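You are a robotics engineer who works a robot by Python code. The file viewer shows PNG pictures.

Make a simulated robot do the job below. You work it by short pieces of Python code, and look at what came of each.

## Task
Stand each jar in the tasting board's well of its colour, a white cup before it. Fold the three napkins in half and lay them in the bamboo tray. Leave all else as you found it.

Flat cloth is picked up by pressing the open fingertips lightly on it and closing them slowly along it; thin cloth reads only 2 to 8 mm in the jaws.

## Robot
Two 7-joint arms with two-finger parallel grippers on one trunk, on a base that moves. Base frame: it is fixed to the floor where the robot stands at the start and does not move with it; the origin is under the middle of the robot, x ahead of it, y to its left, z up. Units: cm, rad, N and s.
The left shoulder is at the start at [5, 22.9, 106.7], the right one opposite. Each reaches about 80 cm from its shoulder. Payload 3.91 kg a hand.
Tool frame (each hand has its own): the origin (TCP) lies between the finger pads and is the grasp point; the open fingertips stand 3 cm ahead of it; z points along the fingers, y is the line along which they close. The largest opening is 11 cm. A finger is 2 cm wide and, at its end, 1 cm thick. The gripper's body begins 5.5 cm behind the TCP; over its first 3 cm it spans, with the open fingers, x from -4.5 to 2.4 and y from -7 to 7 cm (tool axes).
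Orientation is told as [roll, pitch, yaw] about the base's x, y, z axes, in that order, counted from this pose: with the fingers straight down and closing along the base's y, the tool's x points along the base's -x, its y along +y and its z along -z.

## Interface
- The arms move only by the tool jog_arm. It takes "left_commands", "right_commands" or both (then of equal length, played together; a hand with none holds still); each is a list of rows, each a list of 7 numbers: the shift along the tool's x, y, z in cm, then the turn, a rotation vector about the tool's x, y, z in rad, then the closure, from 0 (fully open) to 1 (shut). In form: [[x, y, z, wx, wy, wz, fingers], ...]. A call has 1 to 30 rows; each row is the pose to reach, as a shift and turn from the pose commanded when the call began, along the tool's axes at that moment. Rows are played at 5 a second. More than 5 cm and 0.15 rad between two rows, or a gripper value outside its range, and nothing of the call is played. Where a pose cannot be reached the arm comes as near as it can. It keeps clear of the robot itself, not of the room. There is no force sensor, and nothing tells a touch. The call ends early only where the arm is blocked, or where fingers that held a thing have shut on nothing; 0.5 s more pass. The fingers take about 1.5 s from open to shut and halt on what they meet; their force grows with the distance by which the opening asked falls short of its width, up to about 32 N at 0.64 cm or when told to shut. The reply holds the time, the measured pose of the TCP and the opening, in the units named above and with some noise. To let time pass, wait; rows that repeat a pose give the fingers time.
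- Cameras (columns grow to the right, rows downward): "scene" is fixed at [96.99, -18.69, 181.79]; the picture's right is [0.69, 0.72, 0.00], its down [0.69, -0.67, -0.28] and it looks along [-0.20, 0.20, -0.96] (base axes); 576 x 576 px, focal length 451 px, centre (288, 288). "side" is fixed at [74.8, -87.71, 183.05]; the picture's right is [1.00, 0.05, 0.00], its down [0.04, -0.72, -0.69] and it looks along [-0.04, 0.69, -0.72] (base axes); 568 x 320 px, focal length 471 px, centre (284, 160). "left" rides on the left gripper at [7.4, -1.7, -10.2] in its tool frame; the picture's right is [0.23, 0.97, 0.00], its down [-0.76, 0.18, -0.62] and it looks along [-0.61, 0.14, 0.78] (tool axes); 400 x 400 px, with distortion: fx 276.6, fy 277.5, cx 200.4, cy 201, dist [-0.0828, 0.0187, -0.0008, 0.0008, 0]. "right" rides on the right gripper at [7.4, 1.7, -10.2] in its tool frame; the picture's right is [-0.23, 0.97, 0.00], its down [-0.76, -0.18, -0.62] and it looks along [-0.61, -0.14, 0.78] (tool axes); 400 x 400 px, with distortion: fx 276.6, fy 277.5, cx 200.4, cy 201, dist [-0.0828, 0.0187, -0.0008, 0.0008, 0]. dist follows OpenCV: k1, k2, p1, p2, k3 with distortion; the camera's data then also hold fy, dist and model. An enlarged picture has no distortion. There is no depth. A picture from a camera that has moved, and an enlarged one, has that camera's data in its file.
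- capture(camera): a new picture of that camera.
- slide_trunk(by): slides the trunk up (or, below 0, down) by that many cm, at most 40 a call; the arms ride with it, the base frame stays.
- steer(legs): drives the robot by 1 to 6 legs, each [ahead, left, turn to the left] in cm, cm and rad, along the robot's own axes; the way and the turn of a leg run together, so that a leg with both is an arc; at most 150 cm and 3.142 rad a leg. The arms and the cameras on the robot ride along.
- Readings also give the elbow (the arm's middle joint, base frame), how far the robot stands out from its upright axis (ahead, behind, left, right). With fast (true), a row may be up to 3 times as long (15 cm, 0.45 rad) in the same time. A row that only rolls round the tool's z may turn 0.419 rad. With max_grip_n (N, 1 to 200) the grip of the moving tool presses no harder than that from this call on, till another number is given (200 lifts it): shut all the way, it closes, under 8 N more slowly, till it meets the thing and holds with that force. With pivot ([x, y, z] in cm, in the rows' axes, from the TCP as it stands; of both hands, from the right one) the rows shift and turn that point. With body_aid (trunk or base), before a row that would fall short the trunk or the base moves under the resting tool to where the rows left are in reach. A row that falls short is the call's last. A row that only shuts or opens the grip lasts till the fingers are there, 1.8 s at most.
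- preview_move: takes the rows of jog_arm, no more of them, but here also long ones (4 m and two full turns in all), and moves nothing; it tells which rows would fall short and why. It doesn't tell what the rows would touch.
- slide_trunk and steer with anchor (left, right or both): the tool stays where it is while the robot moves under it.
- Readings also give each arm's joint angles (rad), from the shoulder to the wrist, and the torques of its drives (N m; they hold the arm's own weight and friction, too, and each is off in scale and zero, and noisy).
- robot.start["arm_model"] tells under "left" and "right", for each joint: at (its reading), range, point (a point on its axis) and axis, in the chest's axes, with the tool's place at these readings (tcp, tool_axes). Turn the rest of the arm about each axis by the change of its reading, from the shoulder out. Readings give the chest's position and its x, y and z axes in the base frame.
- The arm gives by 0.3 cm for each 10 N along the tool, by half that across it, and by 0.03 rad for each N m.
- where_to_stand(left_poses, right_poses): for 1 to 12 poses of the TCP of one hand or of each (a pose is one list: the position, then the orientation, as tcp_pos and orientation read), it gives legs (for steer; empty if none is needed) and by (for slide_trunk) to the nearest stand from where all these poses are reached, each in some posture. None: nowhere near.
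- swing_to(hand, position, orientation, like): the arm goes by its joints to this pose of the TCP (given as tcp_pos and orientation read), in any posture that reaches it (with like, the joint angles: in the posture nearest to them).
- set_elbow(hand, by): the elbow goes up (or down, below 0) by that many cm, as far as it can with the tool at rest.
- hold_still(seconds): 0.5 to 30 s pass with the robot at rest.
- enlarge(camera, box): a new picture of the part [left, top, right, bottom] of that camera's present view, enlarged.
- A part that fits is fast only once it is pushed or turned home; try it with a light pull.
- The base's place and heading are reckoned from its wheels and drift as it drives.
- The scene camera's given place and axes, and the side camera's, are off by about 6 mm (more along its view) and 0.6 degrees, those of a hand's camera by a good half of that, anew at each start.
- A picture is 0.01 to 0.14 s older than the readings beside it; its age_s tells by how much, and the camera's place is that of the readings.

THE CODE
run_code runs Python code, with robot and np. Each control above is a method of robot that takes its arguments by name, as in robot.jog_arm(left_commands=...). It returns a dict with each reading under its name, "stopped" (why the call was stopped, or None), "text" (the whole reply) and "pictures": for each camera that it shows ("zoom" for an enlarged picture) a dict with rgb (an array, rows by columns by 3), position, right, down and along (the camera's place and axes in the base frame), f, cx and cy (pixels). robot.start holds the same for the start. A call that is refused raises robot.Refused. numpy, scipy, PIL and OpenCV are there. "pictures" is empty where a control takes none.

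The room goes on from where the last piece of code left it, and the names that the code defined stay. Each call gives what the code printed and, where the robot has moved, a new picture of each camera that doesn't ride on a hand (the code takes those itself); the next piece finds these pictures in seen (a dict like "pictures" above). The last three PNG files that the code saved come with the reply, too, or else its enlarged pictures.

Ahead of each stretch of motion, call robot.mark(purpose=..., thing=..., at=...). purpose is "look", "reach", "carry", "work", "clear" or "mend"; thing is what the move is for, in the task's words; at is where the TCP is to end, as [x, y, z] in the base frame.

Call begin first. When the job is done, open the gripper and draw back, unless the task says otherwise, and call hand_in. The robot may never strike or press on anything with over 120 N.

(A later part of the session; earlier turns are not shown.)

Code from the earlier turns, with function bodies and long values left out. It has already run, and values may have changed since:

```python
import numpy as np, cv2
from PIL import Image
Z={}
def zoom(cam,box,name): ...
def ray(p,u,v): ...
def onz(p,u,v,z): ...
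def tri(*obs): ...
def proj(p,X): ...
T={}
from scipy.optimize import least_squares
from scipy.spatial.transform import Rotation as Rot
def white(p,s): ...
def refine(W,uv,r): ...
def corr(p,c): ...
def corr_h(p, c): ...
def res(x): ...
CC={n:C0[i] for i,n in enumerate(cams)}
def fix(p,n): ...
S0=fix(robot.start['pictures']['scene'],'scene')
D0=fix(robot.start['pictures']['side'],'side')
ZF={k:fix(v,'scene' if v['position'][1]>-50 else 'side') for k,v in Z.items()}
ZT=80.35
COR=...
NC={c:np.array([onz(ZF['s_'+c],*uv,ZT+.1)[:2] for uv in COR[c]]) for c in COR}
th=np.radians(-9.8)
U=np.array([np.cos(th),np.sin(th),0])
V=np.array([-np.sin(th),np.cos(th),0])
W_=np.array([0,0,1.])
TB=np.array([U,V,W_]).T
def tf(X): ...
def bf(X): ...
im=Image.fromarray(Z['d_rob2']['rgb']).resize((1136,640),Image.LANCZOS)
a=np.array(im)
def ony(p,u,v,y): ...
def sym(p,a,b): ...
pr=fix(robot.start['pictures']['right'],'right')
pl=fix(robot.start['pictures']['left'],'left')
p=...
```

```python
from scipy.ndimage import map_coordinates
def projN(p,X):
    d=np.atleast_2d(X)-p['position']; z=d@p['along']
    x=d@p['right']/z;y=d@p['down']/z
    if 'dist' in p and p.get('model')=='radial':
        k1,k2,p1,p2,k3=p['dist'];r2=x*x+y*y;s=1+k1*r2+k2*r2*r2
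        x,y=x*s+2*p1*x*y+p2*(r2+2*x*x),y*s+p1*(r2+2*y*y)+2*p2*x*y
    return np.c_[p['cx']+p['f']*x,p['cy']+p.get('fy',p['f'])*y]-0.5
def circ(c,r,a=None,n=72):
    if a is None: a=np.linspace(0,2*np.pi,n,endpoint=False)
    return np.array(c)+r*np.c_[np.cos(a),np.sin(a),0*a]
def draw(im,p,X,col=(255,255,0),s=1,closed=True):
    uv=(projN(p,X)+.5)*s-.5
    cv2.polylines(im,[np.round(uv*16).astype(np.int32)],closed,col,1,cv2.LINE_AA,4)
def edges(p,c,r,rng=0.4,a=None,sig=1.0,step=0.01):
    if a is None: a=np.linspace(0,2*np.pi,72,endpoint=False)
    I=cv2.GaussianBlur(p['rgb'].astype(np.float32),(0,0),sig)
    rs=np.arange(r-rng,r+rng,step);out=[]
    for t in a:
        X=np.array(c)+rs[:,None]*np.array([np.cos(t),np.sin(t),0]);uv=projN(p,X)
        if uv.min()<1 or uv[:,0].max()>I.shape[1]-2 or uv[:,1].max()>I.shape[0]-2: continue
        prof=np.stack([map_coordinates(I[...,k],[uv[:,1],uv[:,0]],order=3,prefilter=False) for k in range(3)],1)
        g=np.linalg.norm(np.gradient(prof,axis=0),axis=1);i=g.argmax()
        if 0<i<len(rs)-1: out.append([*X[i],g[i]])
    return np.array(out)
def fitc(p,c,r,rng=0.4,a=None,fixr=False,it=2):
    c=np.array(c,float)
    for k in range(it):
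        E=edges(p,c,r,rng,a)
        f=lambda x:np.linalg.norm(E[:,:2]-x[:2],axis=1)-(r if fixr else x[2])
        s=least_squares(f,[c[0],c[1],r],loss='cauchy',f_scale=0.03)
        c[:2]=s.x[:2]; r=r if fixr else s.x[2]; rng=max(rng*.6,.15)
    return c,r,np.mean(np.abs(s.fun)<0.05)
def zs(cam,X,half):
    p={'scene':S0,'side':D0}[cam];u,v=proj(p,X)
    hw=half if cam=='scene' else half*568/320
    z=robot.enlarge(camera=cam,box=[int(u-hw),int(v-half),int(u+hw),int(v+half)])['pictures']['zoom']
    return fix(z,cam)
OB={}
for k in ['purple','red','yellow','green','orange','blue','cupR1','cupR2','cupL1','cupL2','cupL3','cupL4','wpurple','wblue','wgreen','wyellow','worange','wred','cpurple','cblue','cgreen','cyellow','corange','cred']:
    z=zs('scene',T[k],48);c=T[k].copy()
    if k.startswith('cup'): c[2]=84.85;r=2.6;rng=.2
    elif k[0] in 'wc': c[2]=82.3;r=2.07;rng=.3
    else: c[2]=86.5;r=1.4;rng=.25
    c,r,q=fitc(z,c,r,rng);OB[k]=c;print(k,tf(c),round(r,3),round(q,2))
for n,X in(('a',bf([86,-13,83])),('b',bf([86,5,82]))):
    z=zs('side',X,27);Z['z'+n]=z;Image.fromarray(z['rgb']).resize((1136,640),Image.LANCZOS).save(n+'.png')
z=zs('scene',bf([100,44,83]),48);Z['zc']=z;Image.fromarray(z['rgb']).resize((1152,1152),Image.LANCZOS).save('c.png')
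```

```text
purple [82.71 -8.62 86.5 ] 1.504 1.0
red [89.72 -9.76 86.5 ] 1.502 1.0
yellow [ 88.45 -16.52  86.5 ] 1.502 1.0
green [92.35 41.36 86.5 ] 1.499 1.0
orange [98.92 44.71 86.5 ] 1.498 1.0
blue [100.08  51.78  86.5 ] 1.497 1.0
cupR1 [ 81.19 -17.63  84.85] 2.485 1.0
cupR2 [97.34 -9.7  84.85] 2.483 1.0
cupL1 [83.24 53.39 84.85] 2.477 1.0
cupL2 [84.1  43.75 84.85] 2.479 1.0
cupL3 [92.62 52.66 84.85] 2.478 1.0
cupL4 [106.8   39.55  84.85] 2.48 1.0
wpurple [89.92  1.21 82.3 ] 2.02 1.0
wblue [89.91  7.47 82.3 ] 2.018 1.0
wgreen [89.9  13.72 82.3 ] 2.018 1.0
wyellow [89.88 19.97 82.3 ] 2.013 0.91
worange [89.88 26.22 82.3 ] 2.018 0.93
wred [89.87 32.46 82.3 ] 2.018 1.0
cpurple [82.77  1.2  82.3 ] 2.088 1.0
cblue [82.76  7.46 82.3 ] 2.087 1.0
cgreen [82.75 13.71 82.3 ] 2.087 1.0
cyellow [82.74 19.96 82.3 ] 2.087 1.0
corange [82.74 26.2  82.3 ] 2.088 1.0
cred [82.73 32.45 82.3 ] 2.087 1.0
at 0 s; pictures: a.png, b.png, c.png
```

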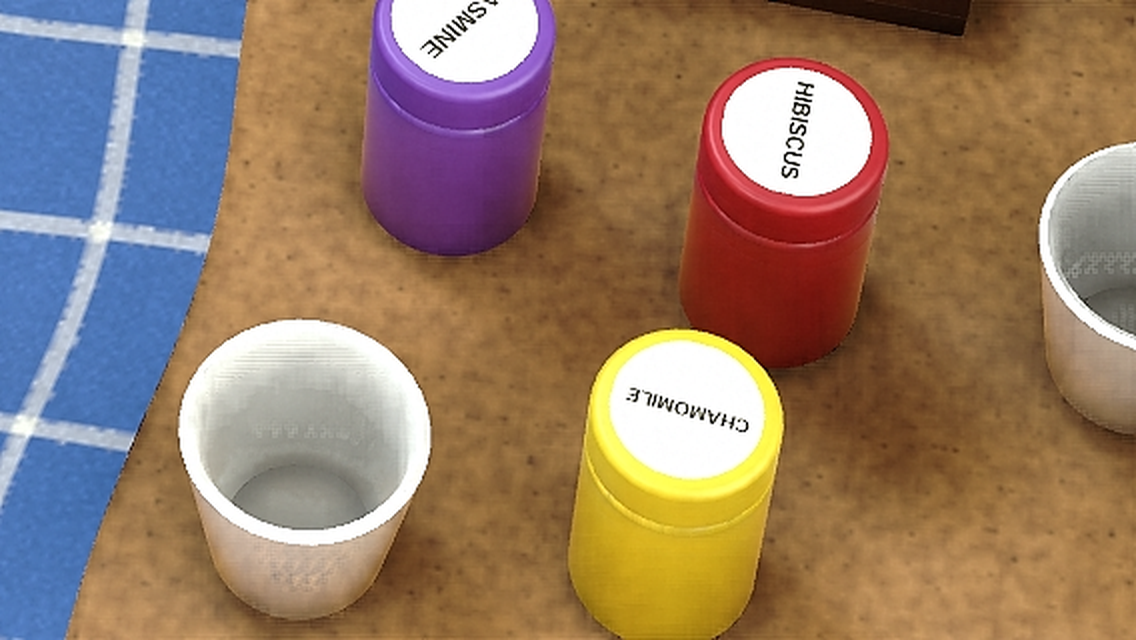

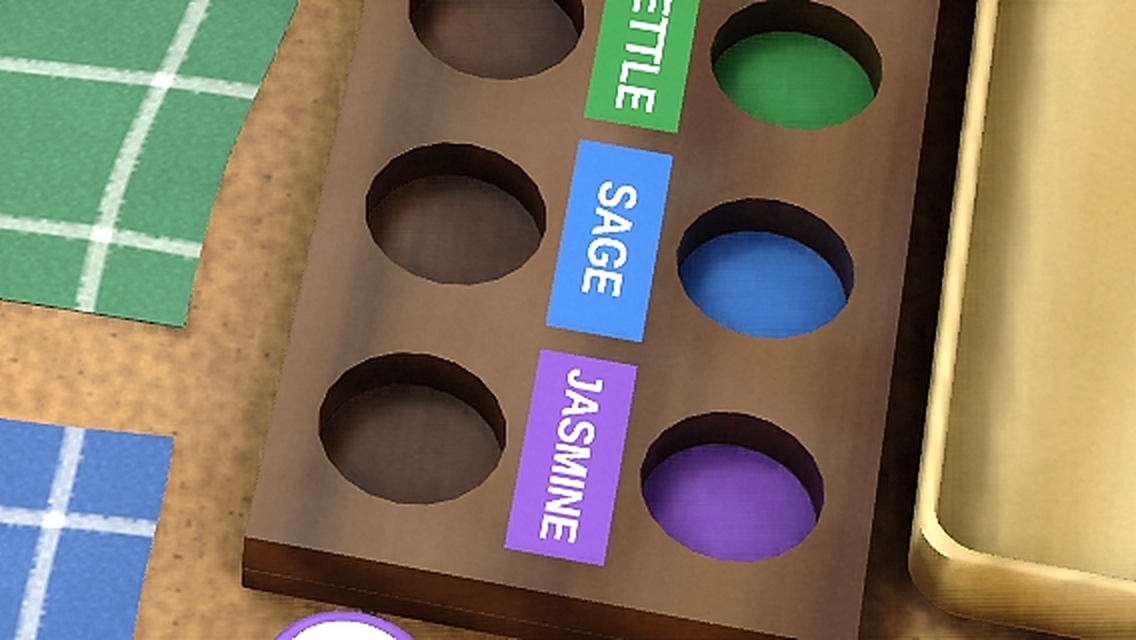

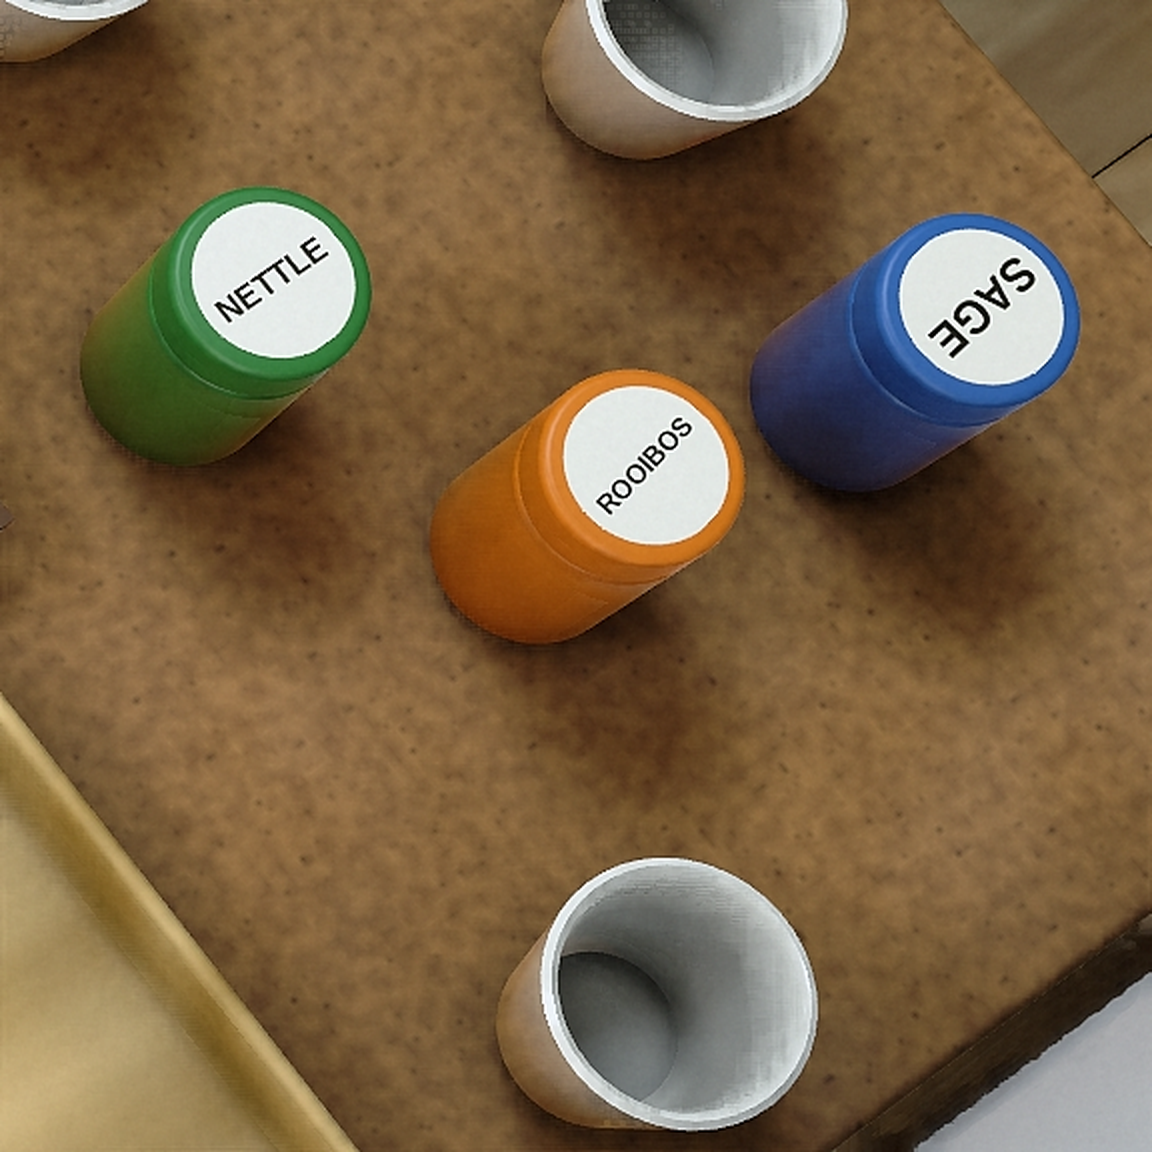

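```python
z=Z['za'];zb=Z['zb'];zc=Z['zc']
# heights from side camera
for k,r,zz in(('yellow',1.5,z),('red',1.5,z),('cupR1',2.485,z),('cpurple',2.087,zb),('cblue',2.087,zb),('wpurple',2.02,zb)):
    c,rr,q=fitc(zz,OB[k],r,0.15)
    print(k,tri((zz,*proj(zz,c)),(S0,*proj(S0,OB[k])))[0],rr,q)
im=cv2.resize(z['rgb'],(1136,640),interpolation=cv2.INTER_CUBIC)
for k in('yellow','red','purple'):
    draw(im,z,circ([*OB[k][:2],80.5],1.87),s=2);draw(im,z,circ([*OB[k][:2],86.3],1.87),s=2)
draw(im,z,circ([*OB['cupR1'][:2],80.5],1.85),(255,0,0),s=2);draw(im,z,circ(OB['cupR1'],2.485),(255,0,0),s=2)
Image.fromarray(im).save('a.png')
im=cv2.resize(zb['rgb'],(1136,640),interpolation=cv2.INTER_CUBIC)
for k in('wpurple','cpurple','wblue'):
    draw(im,zb,circ([*OB[k][:2],81.0],2.02),s=2);draw(im,zb,circ(OB[k],2.02),s=2)
Image.fromarray(im).save('b.png')
im=cv2.resize(zc['rgb'],(1152,1152),interpolation=cv2.INTER_CUBIC)
for k in('green','orange','blue'):
    draw(im,zc,circ([*OB[k][:2],80.5],1.87),s=2);draw(im,zc,circ([*OB[k][:2],86.3],1.87),s=2)
for k in('cupL3','cupL4'): draw(im,zc,circ([*OB[k][:2],80.5],1.85),(255,0,0),s=2)
Image.fromarray(im).save('c.png')
```

```text
yellow [ 84.37 -31.33  86.54] 1.501468196122552 1.0
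red [ 86.76 -24.89  86.53] 1.5045555720961101 1.0
cupR1 [ 77.   -31.2   84.81] 2.4819897728005773 1.0
cpurple [ 81.78 -12.91  82.32] 2.0854667721707956 1.0
cblue [82.84 -6.74 82.31] 2.0854577245867687 1.0
wpurple [ 88.83 -14.11  82.3 ] 2.0182495684161106 1.0
at 0 s; pictures: a.png, b.png, c.png
```

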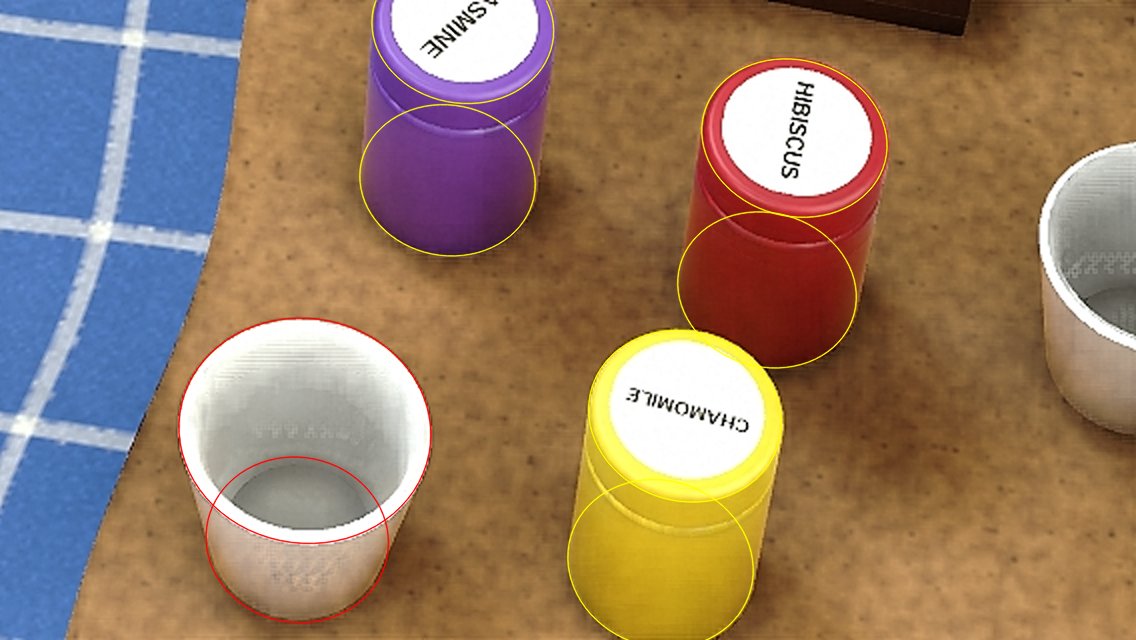

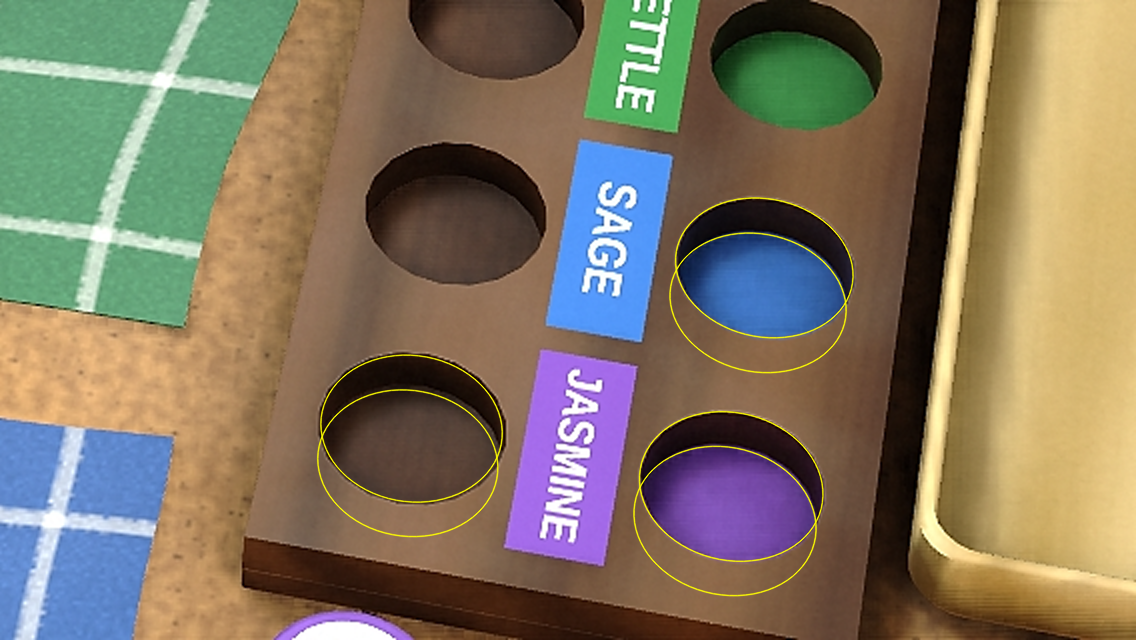

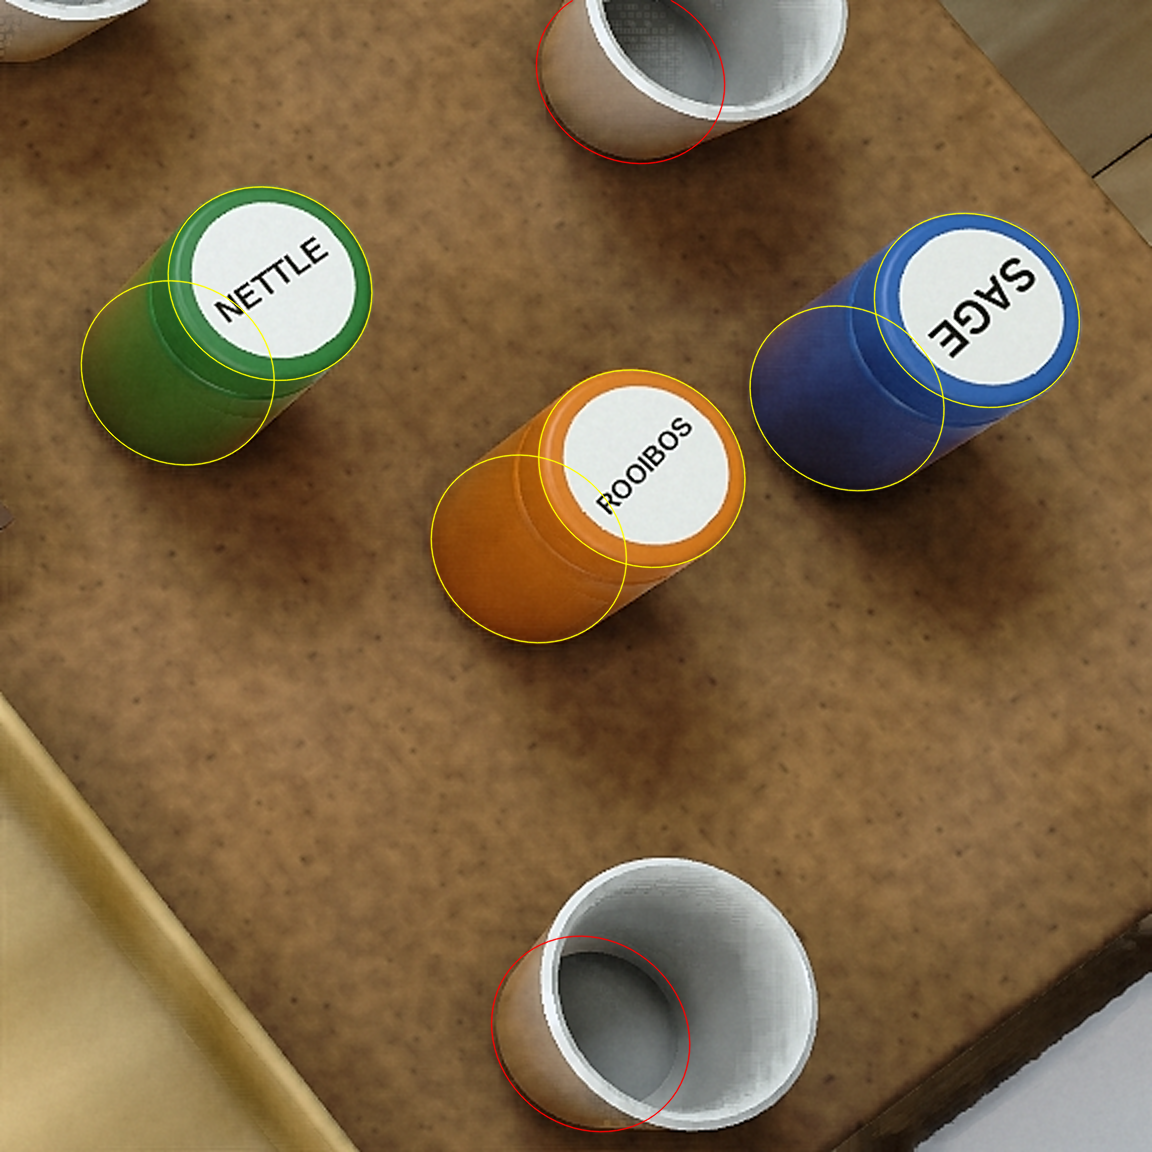

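```python
AM=robot.start['arm_model']
R0=np.diag([-1.,1,-1])
def Rori(o): return Rot.from_euler('xyz',o).as_matrix()@R0
def oriR(R): return Rot.from_matrix(R@R0.T).as_euler('xyz')
def fk(h,q,full=False):
    m=AM[h];R=np.eye(3);t=np.zeros(3);pts=[];ax=[]
    for i in range(7):
        a=np.array(m['axis'][i]);a=a/np.linalg.norm(a);p=np.array(m['point'][i])
        pts.append(R@p+t);ax.append(R@a)
        Ri=Rot.from_rotvec(a*(q[i]-m['at'][i])).as_matrix()
        t=t+R@(p-Ri@p);R=R@Ri
    pos=R@np.array(m['tcp'])+t;Rt=R@np.array(m['tool_axes']).T
    return (pos,Rt,np.array(pts),np.array(ax)) if full else (pos,Rt)
def ik(h,pos,R,q0,n=60):
    q=np.array(q0,float);rg=np.array(AM[h]['range'])
    for i in range(n):
        p,Rt,pts,ax=fk(h,q,True)
        e=np.r_[pos-p,20*Rot.from_matrix(R@Rt.T).as_rotvec()]
        if np.linalg.norm(e)<0.02: break
        J=np.r_[np.cross(ax,p-pts).T,20*ax.T]
        free=np.ones(7,bool)
        for _ in range(3):
            Jf=J*free;dq=Jf.T@np.linalg.solve(Jf@Jf.T+1.0*np.eye(6),e)
            hit=((q+dq<rg[:,0]+.03)&(dq<0))|((q+dq>rg[:,1]-.03)&(dq>0))
            if not (hit&free).any(): break
            free&=~hit
        dq*=min(1,0.25/max(1e-9,np.abs(dq).max()))
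        q=np.clip(q+dq,rg[:,0]+.03,rg[:,1]-.03)
    return q,np.linalg.norm(e)
def Rt_(yaw,tilt=0):
    # yaw about z in the table frame; tilt>0 leans the fingers toward the tool's -x (away from the camera)
    return Rot.from_euler('z',np.radians(yaw)).as_matrix()@Rot.from_euler('y',-np.radians(tilt)).as_matrix()@R0
print(Rt_(0,20)[:,2])
OT={k:tf(v) for k,v in OB.items()}
def clear(k,yaw,others,gap=0.7,thick=1.5):
    r=2.49 if k.startswith('cup') else 1.87
    y=np.array([-np.sin(np.radians(yaw)),np.cos(np.radians(yaw))]);x=np.array([y[1],-y[0]]);m=9
    for o in others:
        if o==k: continue
        ro=2.49 if o.startswith('cup') else 1.87
        d=(OT[o]-OT[k])[:2];a=abs(d@x);b=abs(d@y)
        m=min(m,np.hypot(max(a-1,0),max(b-(r+gap+thick),0))-ro)
    return m
objs=['purple','red','yellow','green','orange','blue','cupR1','cupR2','cupL1','cupL2','cupL3','cupL4']
ys=range(-90,91,15);print(list(ys))
for k in objs: print(k.ljust(7),np.array([clear(k,y,objs if not k.startswith('cup') else objs[6:]) for y in ys]).round(1))
for su in (38,41,43):
  ch=np.array([su,17,106.7]);print('stand',su)
  for h,k,yaw,tilt in[('left','cupL4',0,20),('left','blue',0,0),('left','wblue',-30,0),('left','wblue',0,0),('right','wred',0,0),('right','wred',20,0),('right','wyellow',0,0),('right','purple',0,0),('right','purple',-20,0),('right','red',-45,0),('right','yellow',-45,0),('right','cupR2',-20,0),('right','cupR1',-30,0),('right','cpurple',-60,0),('right','cblue',-60,0),('left','cgreen',-60,0),('left','cred',-60,0),('left','cred',60,0)]:
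    p=OT[k].copy();p[2]=87.5
    q,e=ik(h,p-ch,Rt_(yaw,tilt),AM[h]['at']);print(' ',h,k,yaw,tilt,q,round(e,2))
```

```text
[ 0.34  0.   -0.94]
[-90, -75, -60, -45, -30, -15, 0, 15, 30, 45, 60, 75, 90]
purple  [1.1 1.2 1.9 2.9 2.5 2.5 2.5 2.6 2.6 1.7 1.1 1.1 1.1]
red     [1.1 0.9 1.3 1.4 0.9 0.9 0.8 1.  1.8 1.7 1.1 0.9 1.1]
yellow  [0.7 0.7 0.8 1.3 0.9 0.9 0.8 1.  1.8 2.4 1.5 0.8 0.7]
green   [1.6 1.3 1.4 1.3 1.8 2.7 3.7 3.9 2.9 2.2 1.9 2.  1.6]
orange  [1.6 1.3 1.4 1.3 1.2 1.2 1.1 1.3 2.  2.7 2.8 2.3 1.6]
blue    [0.9 0.9 1.5 1.8 1.2 1.2 1.1 1.3 2.  1.6 1.  0.9 0.9]
cupR1   [9 9 9 9 9 9 9 9 9 9 9 9 9]
cupR2   [9 9 9 9 9 9 9 9 9 9 9 9 9]
cupL1   [2.2 2.2 2.8 3.8 3.1 2.5 2.5 2.4 2.6 3.2 2.4 2.1 2.2]
cupL2   [6.1 5.5 5.1 4.1 3.1 2.5 2.5 2.4 2.6 3.4 4.5 5.6 6.1]
cupL3   [2.2 2.2 2.8 3.8 5.  5.4 5.9 5.4 4.3 3.2 2.4 2.1 2.2]
cupL4   [9 9 9 9 9 9 9 9 9 9 9 9 9]
stand 38
  left cupL4 0 20 [ 1.61  0.4  -1.72  0.84  1.53 -1.18  0.47] 0.0
  left blue 0 0 [ 1.63  0.57 -1.74  0.74  1.71 -1.51  0.17] 0.0
  left wblue -30 0 [ 1.64 -0.18 -1.72  0.87  1.73 -1.49  0.52] 0.0
  left wblue 0 0 [ 1.66 -0.19 -1.75  0.87  1.76 -1.48  1.04] 0.0
  right wred 0 0 [ 1.45 -0.16 -1.39  1.   -1.78  1.54 -2.  ] 4.1
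  right wred 20 0 [ 1.47 -0.16 -1.41  1.   -1.76  1.52 -2.35] 4.1
  right wyellow 0 0 [ 1.75  0.03 -1.88  1.14 -1.27  1.38 -2.09] 0.0
  right purple 0 0 [ 1.87  0.94 -1.96  1.85 -1.44  1.39 -2.27] 0.0
  right purple -20 0 [ 1.89  0.94 -1.99  1.85 -1.43  1.37 -1.93] 0.0
  right red -45 0 [ 1.85  0.79 -2.    1.53 -1.36  1.36 -1.68] 0.0
  right yellow -45 0 [ 1.87  0.94 -2.01  1.54 -1.39  1.38 -1.82] 0.0
  right cupR2 -20 0 [ 1.74  0.57 -1.92  1.07 -1.32  1.42 -2.33] 0.01
  right cupR1 -30 0 [ 1.93  1.17 -2.02  1.85 -1.47  1.42 -1.98] 0.0
  right cpurple -60 0 [ 1.92  0.65 -2.03  1.83 -1.35  1.28 -1.02] 0.0
  right cblue -60 0 [ 1.92  0.47 -2.01  1.76 -1.31  1.25 -0.91] 0.0
  left cgreen -60 0 [ 1.66  0.14 -1.69  1.49  1.67 -1.47  0.29] 0.01
  left cred -60 0 [ 1.68  0.7  -1.71  1.83  1.63 -1.48  0.07] 0.0
  left cred 60 0 [ 1.8   0.68 -1.86  1.83  1.7  -1.39  2.15] 0.0
stand 41
  left cupL4 0 20 [ 1.63  0.52 -1.74  1.09  1.49 -1.18  0.6 ] 0.01
  left blue 0 0 [ 1.66  0.7  -1.75  1.01  1.69 -1.5   0.29] 0.0
  left wblue -30 0 [ 1.66 -0.12 -1.72  1.07  1.72 -1.47  0.65] 0.01
  left wblue 0 0 [ 1.68 -0.12 -1.75  1.07  1.76 -1.45  1.17] 0.01
  right wred 0 0 [ 1.7  -0.37 -1.85  0.75 -1.25  1.44 -2.06] 0.0
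  right wred 20 0 [ 1.69 -0.37 -1.84  0.75 -1.26  1.44 -2.41] 0.0
  right wyellow 0 0 [ 1.78  0.07 -1.88  1.3  -1.28  1.35 -1.98] 0.01
  right purple 0 0 [ 1.89  1.01 -1.97  1.98 -1.46  1.39 -2.21] 0.0
  right purple -20 0 [ 1.92  1.   -2.    1.98 -1.45  1.37 -1.86] 0.0
  right red -45 0 [ 1.89  0.86 -2.01  1.67 -1.38  1.35 -1.61] 0.0
  right yellow -45 0 [ 1.9   1.03 -2.03  1.68 -1.42  1.39 -1.76] 0.0
  right cupR2 -20 0 [ 1.78  0.67 -1.94  1.27 -1.34  1.4  -2.24] 0.0
  right cupR1 -30 0 [ 1.96  1.26 -2.04  1.97 -1.5   1.44 -1.94] 0.0
  right cpurple -60 0 [ 1.95  0.7  -2.04  1.95 -1.38  1.27 -0.93] 0.0
  right cblue -60 0 [ 1.94  0.5  -2.02  1.88 -1.33  1.23 -0.82] 0.0
  left cgreen -60 0 [ 1.67  0.16 -1.69  1.61  1.67 -1.46  0.39] 0.0
  left cred -60 0 [ 1.68  0.75 -1.71  1.95  1.62 -1.48  0.15] 0.0
  left cred 60 0 [ 1.81  0.73 -1.87  1.95  1.69 -1.38  2.24] 0.0
stand 43
  left cupL4 0 20 [ 1.65  0.58 -1.75  1.22  1.46 -1.18  0.68] 0.0
  left blue 0 0 [ 1.67  0.78 -1.76  1.15  1.68 -1.49  0.36] 0.0
  left wblue -30 0 [ 1.67 -0.09 -1.72  1.18  1.72 -1.46  0.73] 0.01
  left wblue 0 0 [ 1.69 -0.09 -1.75  1.18  1.76 -1.44  1.24] 0.01
  right wred 0 0 [ 1.74 -0.33 -1.87  0.89 -1.22  1.4  -1.98] 0.01
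  right wred 20 0 [ 1.72 -0.32 -1.84  0.89 -1.26  1.42 -2.32] 0.01
  right wyellow 0 0 [ 1.8   0.1  -1.89  1.4  -1.29  1.33 -1.91] 0.0
  right purple 0 0 [ 1.91  1.05 -1.98  2.06 -1.48  1.4  -2.17] 0.02
  right purple -20 0 [ 1.93  1.04 -2.01  2.06 -1.47  1.38 -1.82] 0.02
  right red -45 0 [ 1.91  0.91 -2.02  1.76 -1.4   1.35 -1.57] 0.0
  right yellow -45 0 [ 1.93  1.08 -2.04  1.77 -1.44  1.4  -1.72] 0.0
  right cupR2 -20 0 [ 1.8   0.72 -1.95  1.39 -1.36  1.39 -2.18] 0.01
  right cupR1 -30 0 [ 1.98  1.31 -2.04  2.05 -1.51  1.46 -1.91] 0.0
  right cpurple -60 0 [ 1.97  0.72 -2.04  2.03 -1.39  1.26 -0.88] 0.0
  right cblue -60 0 [ 1.96  0.51 -2.02  1.96 -1.34  1.22 -0.76] 0.0
  left cgreen -60 0 [ 1.68  0.17 -1.7   1.69  1.67 -1.45  0.46] 0.0
  left cred -60 0 [ 1.69  0.78 -1.71  2.03  1.62 -1.48  0.2 ] 0.0
  left cred 60 0 [ 1.82  0.75 -1.87  2.03  1.68 -1.38  2.29] 0.0
at 0 s; pictures: none, as the robot has not moved
```

```python
robot.mark(purpose='reach',thing='purple jar',at=[float(x) for x in bf([78.3,-1.9,104.5])])
r=robot.steer(legs=[[43.5,15.4,-0.171]])
print(r['text'])
```

```text
time: 7.1
left_tcp_pos: [88.92, 15.34, 102.61]
left_orientation: [0.004, -0.002, -0.173]
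left_width: 10.99
left_joint angles: [1.958, 0.543, -1.628, 1.604, 1.906, -1.705, 1.066]
left_joint torques: [13.16, -0.99, 6.67, -1.53, 0.03, -0.08, 0.0]
left_elbow: [77.49, 42.71, 116.99]
right_tcp_pos: [73.45, -15.55, 104.51]
right_orientation: [-0.003, 0.005, -0.174]
right_width: 10.99
right_joint angles: [2.222, 0.923, -1.761, 2.028, -1.073, 1.705, -2.033]
right_joint torques: [12.38, -3.53, 6.24, -3.2, -0.02, 0.03, -0.03]
right_elbow: [54.49, -38.3, 118.69]
trunk travel left (down, up): [-28.7, 21.6]
robot x, y, heading: [40.84, 10.85, -0.164]
stands out: [51.0, 30.0, 44.0, 53.0]
chest position: [41.15, 11.06, 106.7]
chest axes: [[0.9861, -0.166, 0.0], [0.166, 0.9861, 0.0], [0.0, 0.0, 1.0]]
stopped in leg 1: the robot was blocked (the scanner: something stands in the base's way); the commanded pose is now the measured one
at 7 s; pictures: scene, side
```

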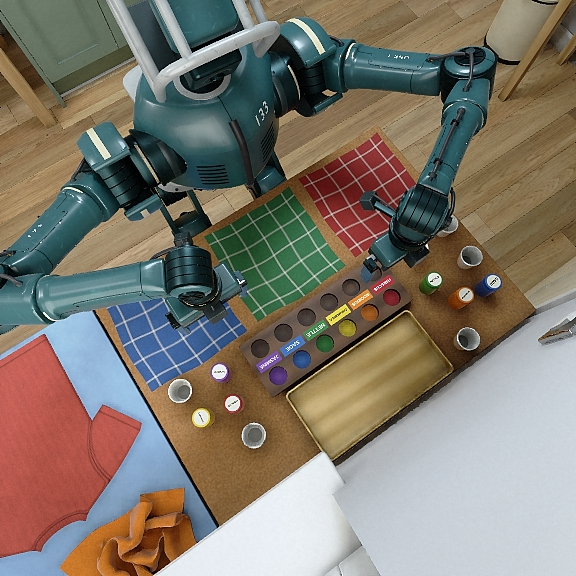

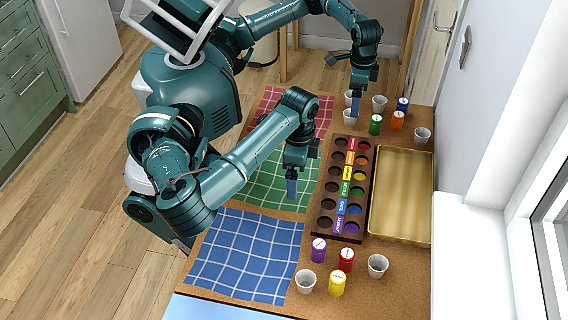

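```python
print(tf(r['chest position']))
rs=[robot.capture(camera='right') for i in range(4)]
for x in rs: print(x['right_tcp_pos'],x['right_orientation'],x['pictures']['right']['position'],x['pictures']['right']['along']*100,x['time'])
print(rs[0]['text'])
HP={}
for h in('left','right'):
    x=robot.enlarge(camera=h,box=[0,0,400,400]);p=x['pictures']['zoom'];HP[h]=p
    print(x.keys(),{a:(b if a!='rgb' else b.shape) for a,b in p.items()})
    p=robot.capture(camera=h)['pictures'][h]
    im=cv2.resize(p['rgb'],(1000,1000),interpolation=cv2.INTER_CUBIC);pf=fix(p,h)
    for k in OB: 
        if k[0]=='w' or k[0]=='c' and not k.startswith('cup'): draw(im,pf,circ(OB[k],2.05),s=2.5)
        else: draw(im,pf,circ(OB[k],2.48 if k.startswith('cup') else 1.5),s=2.5)
    Image.fromarray(im).save(h+'.png')
```

```text
[ 38.67  17.9  106.7 ]
Traceback (most recent call last):
  File "code16", line 4, in <module>
    for x in rs: print(x['right_tcp_pos'],x['right_orientation'],x['pictures']['right']['position'],x['pictures']['right']['along']*100,x['time'])
                       ~^^^^^^^^^^^^^^^^^
KeyError: 'right_tcp_pos'
at 7 s; pictures: none, as the robot has not moved
```

```python
LAST=r
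for x in rs: print(x.keys(),x['pictures']['right']['position'],x['pictures']['right']['along']*100)
print(rs[0]['text'])
HP={}
for h in('left','right'):
    x=robot.enlarge(camera=h,box=[0,0,400,400]);p=x['pictures']['zoom'];HP[h]=p
    print(x.keys(),{a:(b if a!='rgb' else b.shape) for a,b in p.items()})
    p=robot.capture(camera=h)['pictures'][h]
    im=cv2.resize(p['rgb'],(1000,1000),interpolation=cv2.INTER_CUBIC);pf=fix(p,h)
    for k in OB: 
        if k[0]=='w' or k[0]=='c' and not k.startswith('cup'): draw(im,pf,circ(OB[k],2.05),s=2.5)
        else: draw(im,pf,circ(OB[k],2.48 if k.startswith('cup') else 1.5),s=2.5)
    Image.fromarray(im).save(h+'.png')
```

```text
dict_keys(['stopped', 'text', 'taken', 'pictures']) [ 66.57 -12.51 114.82] [ 56.92 -24.83 -78.37]
dict_keys(['stopped', 'text', 'taken', 'pictures']) [ 66.57 -12.51 114.82] [ 56.92 -24.83 -78.37]
dict_keys(['stopped', 'text', 'taken', 'pictures']) [ 66.57 -12.51 114.82] [ 56.92 -24.83 -78.37]
dict_keys(['stopped', 'text', 'taken', 'pictures']) [ 66.57 -12.51 114.82] [ 56.92 -24.83 -78.37]
taken
dict_keys(['stopped', 'text', '0.93 times; it has an f, cx and cy of its own', 'pictures']) {'position': array([ 81.41,  14.9 , 112.82]), 'right': array([-0.05,  1.  ,  0.  ]), 'down': array([0.78, 0.04, 0.63]), 'along': array([ 0.62,  0.04, -0.78]), 'f': 256.2, 'cx': 200.8, 'cy': 200.4, 'age_s': 0.044, 'rgb': (400, 400, 3)}
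dict_keys(['stopped', 'text', '0.93 times; it has an f, cx and cy of its own', 'pictures']) {'position': array([ 66.57, -12.51, 114.82]), 'right': array([ 0.39,  0.92, -0.  ]), 'down': array([ 0.72, -0.31,  0.62]), 'along': array([ 0.57, -0.25, -0.78]), 'f': 256.2, 'cx': 200.8, 'cy': 200.4, 'age_s': 0.049, 'rgb': (400, 400, 3)}
at 7 s; pictures: left.png, right.png
```

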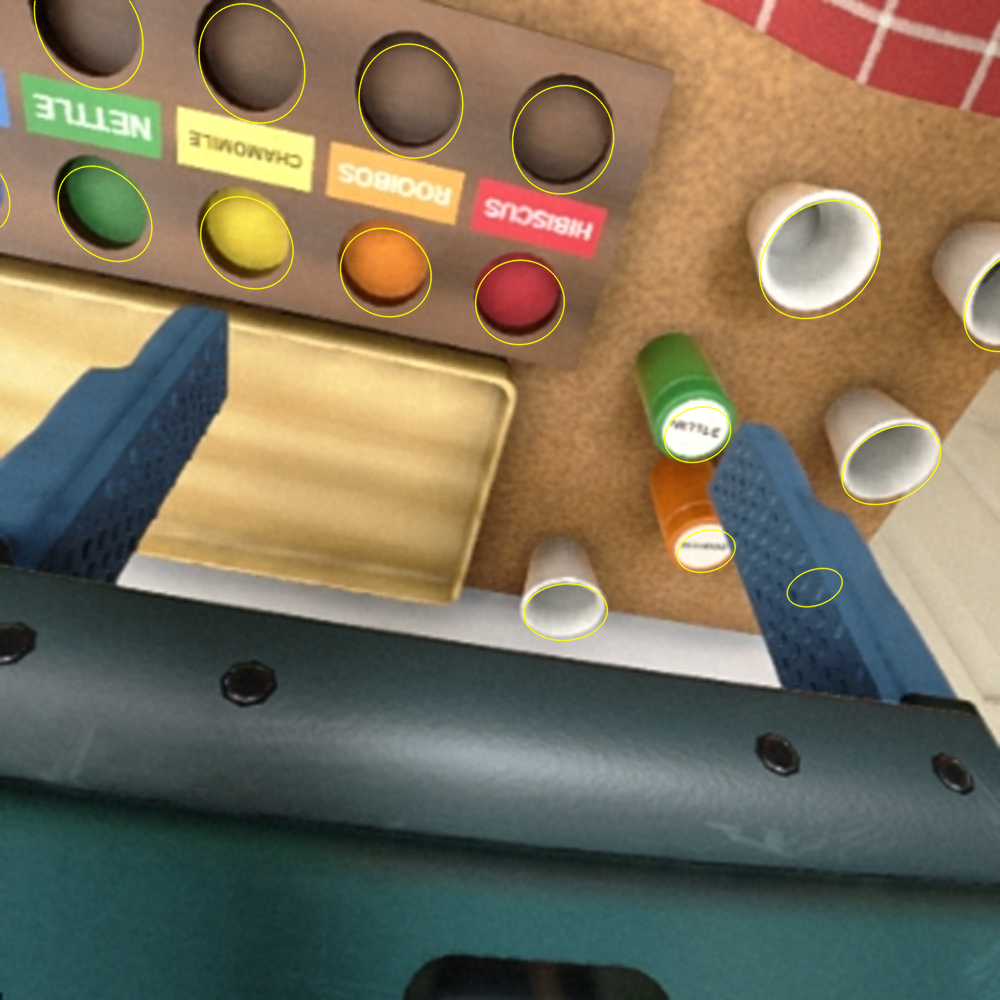

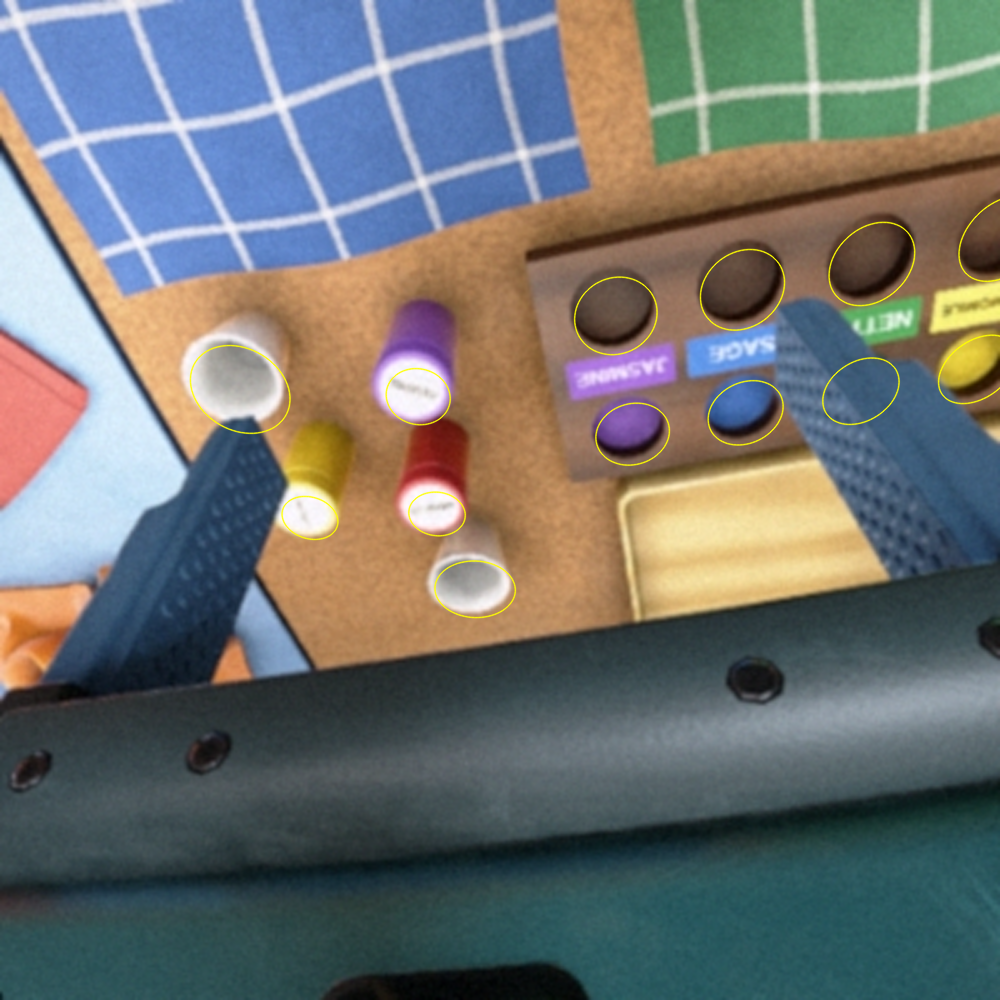

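```python
def toolpose(r,h): return np.array(r[h+'_tcp_pos'],float),Rori(r[h+'_orientation'])
def totool(p,pos,R):
    q=dict(p);q['position']=R.T@(p['position']-pos)
    for a in('right','down','along'): q[a]=R.T@p[a]
    return q
FZ={}
for h,boxes in(('left',[[10,100,130,220],[260,150,380,270]]),('right',[[20,150,140,270],[280,100,400,220]])):
    pos,R=toolpose(LAST,h);ims=[]
    for i,b in enumerate(boxes):
        p=totool(robot.enlarge(camera=h,box=b)['pictures']['zoom'],pos,R);FZ[h,i]=p
        print(h,p['position'],p['right'],p['down'],p['along'],p['f'])
        im=cv2.resize(p['rgb'],(800,800),interpolation=cv2.INTER_CUBIC)
        im=(255*(im/255.)**0.7).astype(np.uint8)
        for sy in(-1,1):
            draw(im,p,np.array([[1,sy*5.5,-3],[1,sy*5.5,3],[-1,sy*5.5,3],[-1,sy*5.5,-3]]),s=2,closed=False)
            draw(im,p,np.array([[1,sy*5.5,3],[1,sy*6.5,3],[1,sy*6.5,0]]),s=2,closed=False)
        ims.append(im)
    Image.fromarray(np.hstack(ims)).save(h+'.png')
```

```text
left [  7.3   -1.69 -10.23] [0.23 0.97 0.  ] [-0.76  0.18 -0.62] [-0.61  0.14  0.78] 856.1
left [  7.3   -1.69 -10.23] [0.23 0.97 0.  ] [-0.76  0.18 -0.62] [-0.61  0.14  0.78] 873.9
right [  7.35   1.77 -10.28] [-0.23  0.97  0.  ] [-0.76 -0.18 -0.62] [-0.61 -0.14  0.78] 868.5
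right [  7.35   1.77 -10.28] [-0.23  0.97  0.  ] [-0.76 -0.18 -0.62] [-0.61 -0.14  0.78] 854.9
at 7 s; pictures: left.png, right.png
```

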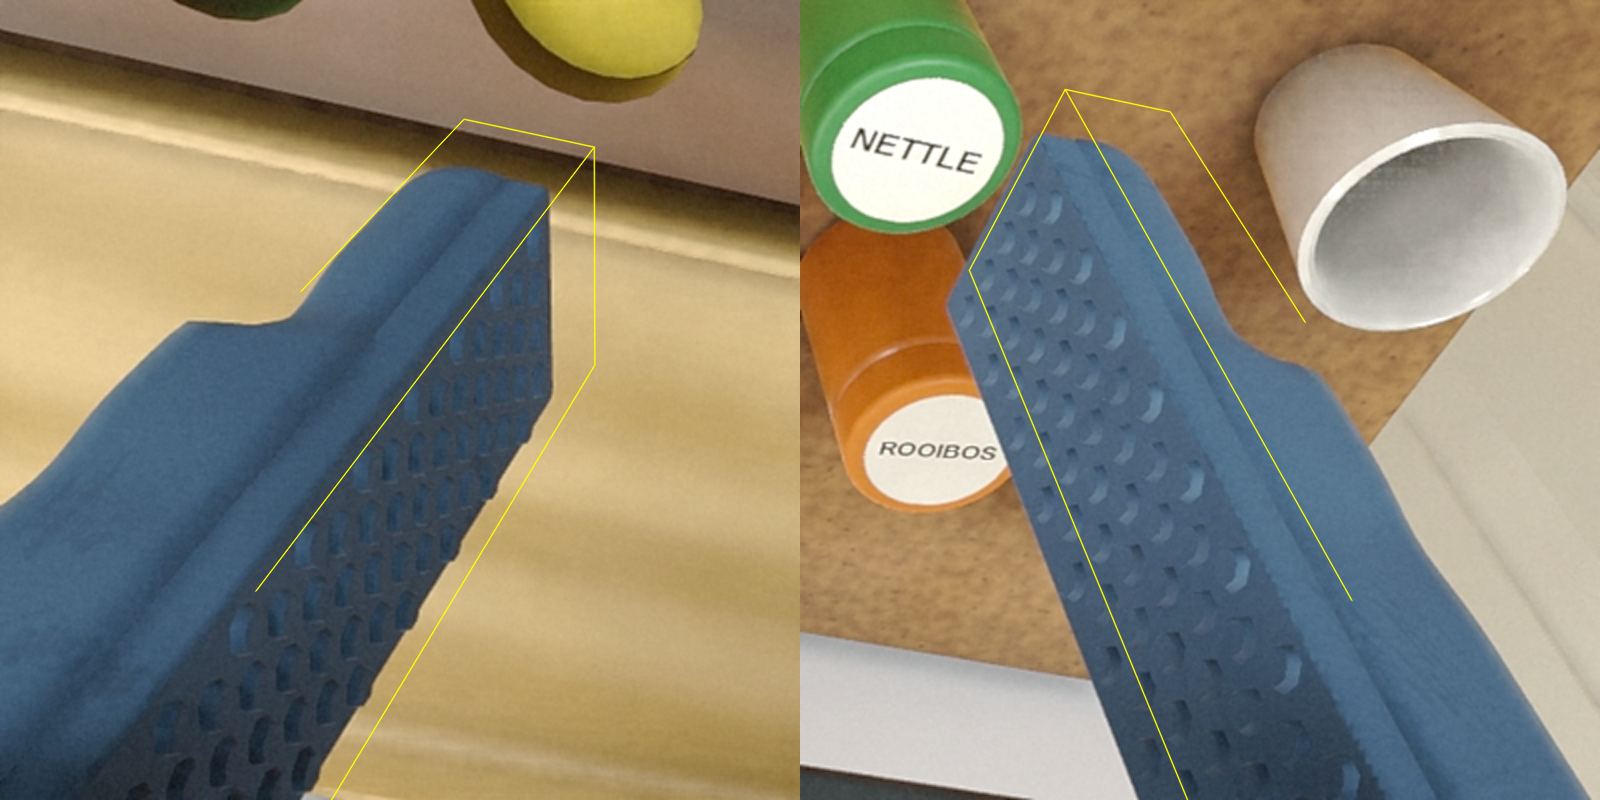

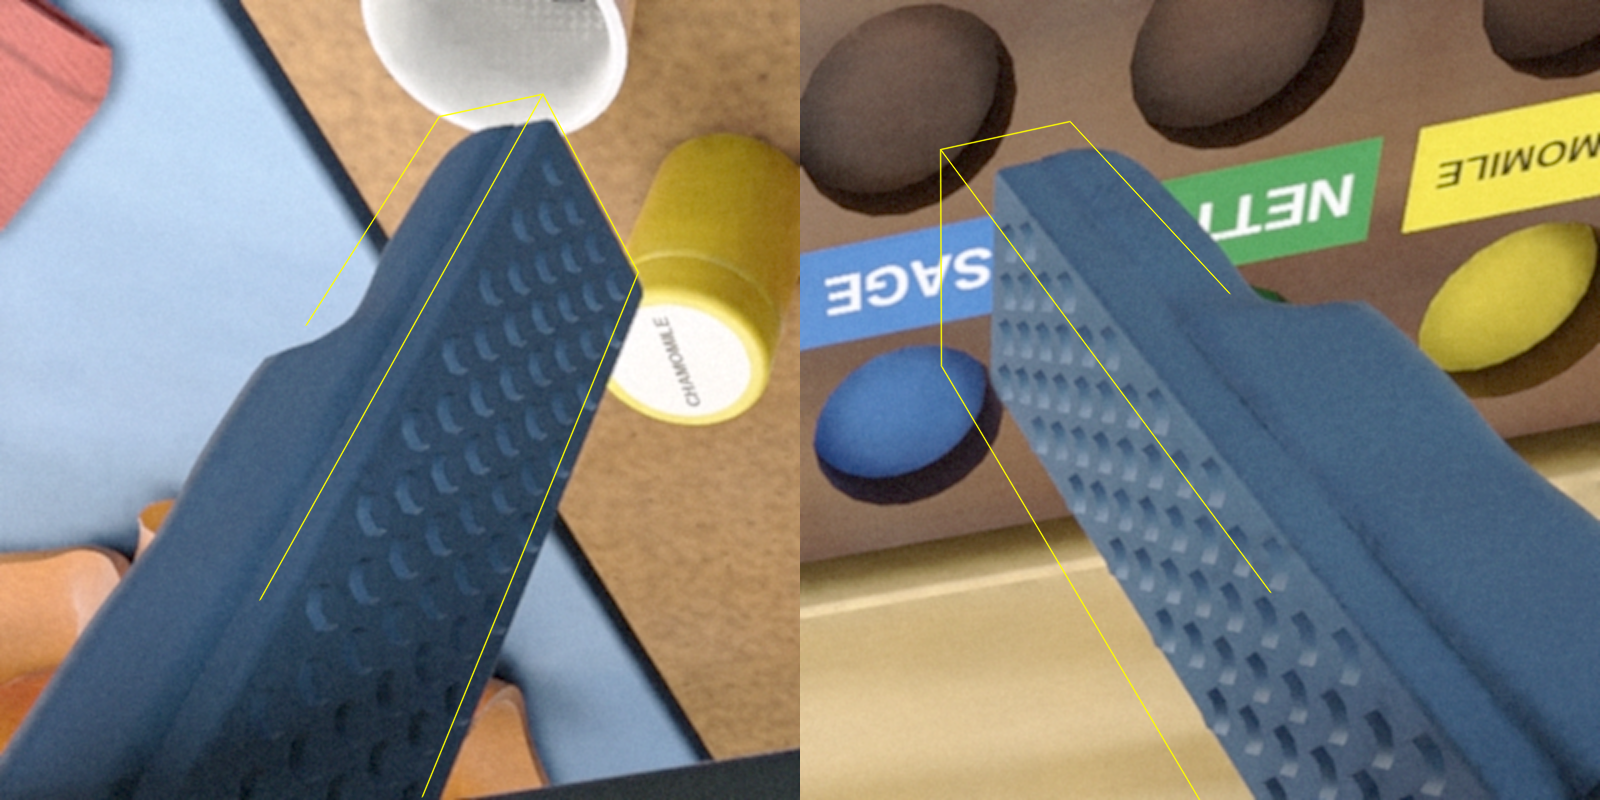

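```python
FP={'left':[(0,(1,-5.5,3),(548,187)),(0,(-1,-5.5,3),(552,392)),(1,(1,5.5,3),(243,135)),(1,(-1,5.5,3),(147,303))],
'right':[(0,(1,-5.5,3),(552,119)),(0,(-1,-5.5,3),(644,291)),(1,(1,5.5,3),(198,169)),(1,(-1,5.5,3),(193,378))]}
NOM={}
for h,sg in(('left',1),('right',-1)):
    # nominal mount, averaged from the told data
    ps=[totool(robot.start['pictures'][h],*toolpose(robot.start,h)),FZ[h,0]]
    print(h,[ (p['position'],p['along']*100) for p in ps])
CT={}
for h in FP:
    def f(c):
        r=[]
        for i,X,uv in FP[h]: r+=list((proj(corr_h(FZ[h,i],c),X)-np.array(uv)/2-.25)/1.5)
        return np.r_[r,c[:3]/.3,(c[3:]-CC[h][3:])/.005]
    s=least_squares(f,np.zeros(6));print(h,s.x[:3],np.degrees(s.x[3:]),s.fun[:8]*1.5)
    q=corr_h(FZ[h,0],s.x);CT[h]=(q['position'],np.array([q['right'],q['down'],q['along']]).T,s.x);print(q['position'])
RAD={k:(2.483 if k.startswith('cup') else 2.018 if k[0]=='w' else 2.087 if k[0]=='c' else 1.5) for k in OB}
for k in ['purple','red','yellow','green','orange','blue']: OB[k][2]=86.53
def camR(p):
    B=np.array([p['right'],p['down'],p['along']]).T
    u,_,vt=np.linalg.svd(B);return u@vt
def edgepts(p,c,r,px=8,n=48,sig=1.0):
    # image points of the strongest edge along the normals of the predicted circle
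    I=cv2.GaussianBlur(p['rgb'].astype(np.float32),(0,0),sig)
    a=np.linspace(0,2*np.pi,n,endpoint=False)
    uv=projN(p,circ(c,r,a));t=projN(p,circ(c,r,a+.01))-uv;t/=np.linalg.norm(t,axis=1)[:,None];nn=np.c_[t[:,1],-t[:,0]]
    ss=np.arange(-px,px+.01,.25);out=[]
    for i in range(n):
        q=uv[i]+ss[:,None]*nn[i]
        if q.min()<1 or q[:,0].max()>I.shape[1]-2 or q[:,1].max()>I.shape[0]-2: continue
        prof=np.stack([map_coordinates(I[...,k],[q[:,1],q[:,0]],order=3,prefilter=False) for k in range(3)],1)
        g=np.linalg.norm(np.gradient(prof,axis=0),axis=1)*4;j=g.argmax()
        if 0<j<len(ss)-1 and g[j]>2.0: out.append([*q[j],*nn[i],a[i]])
    return np.array(out).reshape(-1,5)
def register(p,names,c0=None,pxs=(10,6,4,3),verbose=True,rot=.01):
    # correction (camera axes) that brings the told camera onto the measured circles
    c=np.zeros(6) if c0 is None else np.array(c0,float)
    for px in pxs:
        pc=corr_h(p,c);E={k:edgepts(pc,OB[k],RAD[k],px) for k in names};E={k:e for k,e in E.items() if len(e)>5}
        def f(x):
            q=corr_h(p,x);r=[]
            for k,e in E.items(): r+=list(((projN(q,circ(OB[k],RAD[k],e[:,4]))-e[:,:2])*e[:,2:4]).sum(1))
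            return np.r_[r,x[:3]/2.0,x[3:]/rot*.5]
        s=least_squares(f,c,loss='cauchy',f_scale=max(.4,px/6));c=s.x
    if verbose: print('reg',list(E),'inl',np.mean(np.abs(s.fun[:-6])<.7).round(2),len(s.fun)-6)
    return c
def truetool(p,c,h):
    q=corr_h(p,c);R=camR(q)@CT[h][1].T
    return q['position']-R@CT[h][0],R
def show(p,names,fn,s=2,extra=[]):
    im=cv2.resize(p['rgb'],None,fx=s,fy=s,interpolation=cv2.INTER_CUBIC)
    for k in names: draw(im,p,circ(OB[k],RAD[k]),s=s)
    for X in extra: draw(im,p,X,(0,255,255),s=s)
    if fn: Image.fromarray(im).save(fn)
    return im
OFF={}
for h,box,names in(('left',[0,0,380,280],['cgreen','cyellow','corange','cred','wgreen','wyellow','worange','wred','green','cupL2','cupL3','cupL4']),('right',[60,60,400,260],['cpurple','cblue','cgreen','wpurple','wblue','purple','red','yellow','cupR2','cupR1'])):
    p=robot.enlarge(camera=h,box=box)['pictures']['zoom']
    c=register(p,names,CC[h]);pt,Rt=truetool(p,c,h);pos,R=toolpose(LAST,h)
    print(h,'true-told',pt-pos,np.degrees(Rot.from_matrix(Rt@R.T).as_rotvec()));OFF[h]=pt-pos
    show(corr_h(p,c),names,h+'.png')
```

```text
left [(array([  7.31,  -1.71, -10.21]), array([-60.75,  13.93,  78.21])), (array([  7.3 ,  -1.69, -10.23]), array([-60.74,  14.02,  78.19]))]
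right [(array([  7.34,   1.74, -10.28]), array([-60.77, -14.27,  78.12])), (array([  7.35,   1.77, -10.28]), array([-60.75, -14.37,  78.11]))]
left [ 0.25 -0.37  0.22] [-0.07  0.1  -0.26] [ 0.8  -3.38  0.43  3.2  -0.53 -2.67 -0.71  3.24]
[ 7.51 -1.47 -9.83]
right [-0.3  -0.31  0.48] [-0.24  0.19 -0.04] [-0.72 -2.73  2.    2.2  -0.61 -2.81 -0.58  3.63]
[ 7.37  1.46 -9.71]
reg ['cgreen', 'cyellow', 'corange', 'cred', 'wgreen', 'wyellow', 'worange', 'wred', 'green', 'cupL2', 'cupL3', 'cupL4'] inl 0.91 519
left true-told [0.63 0.01 0.5 ] [-0.09  0.35  0.4 ]
reg ['cpurple', 'cblue', 'cgreen', 'wpurple', 'wblue', 'purple', 'red', 'yellow', 'cupR2', 'cupR1'] inl 0.74 455
right true-told [ 0.55 -0.01  0.48] [ 0.46 -0.04  0.71]
at 7 s; pictures: left.png, right.png
```

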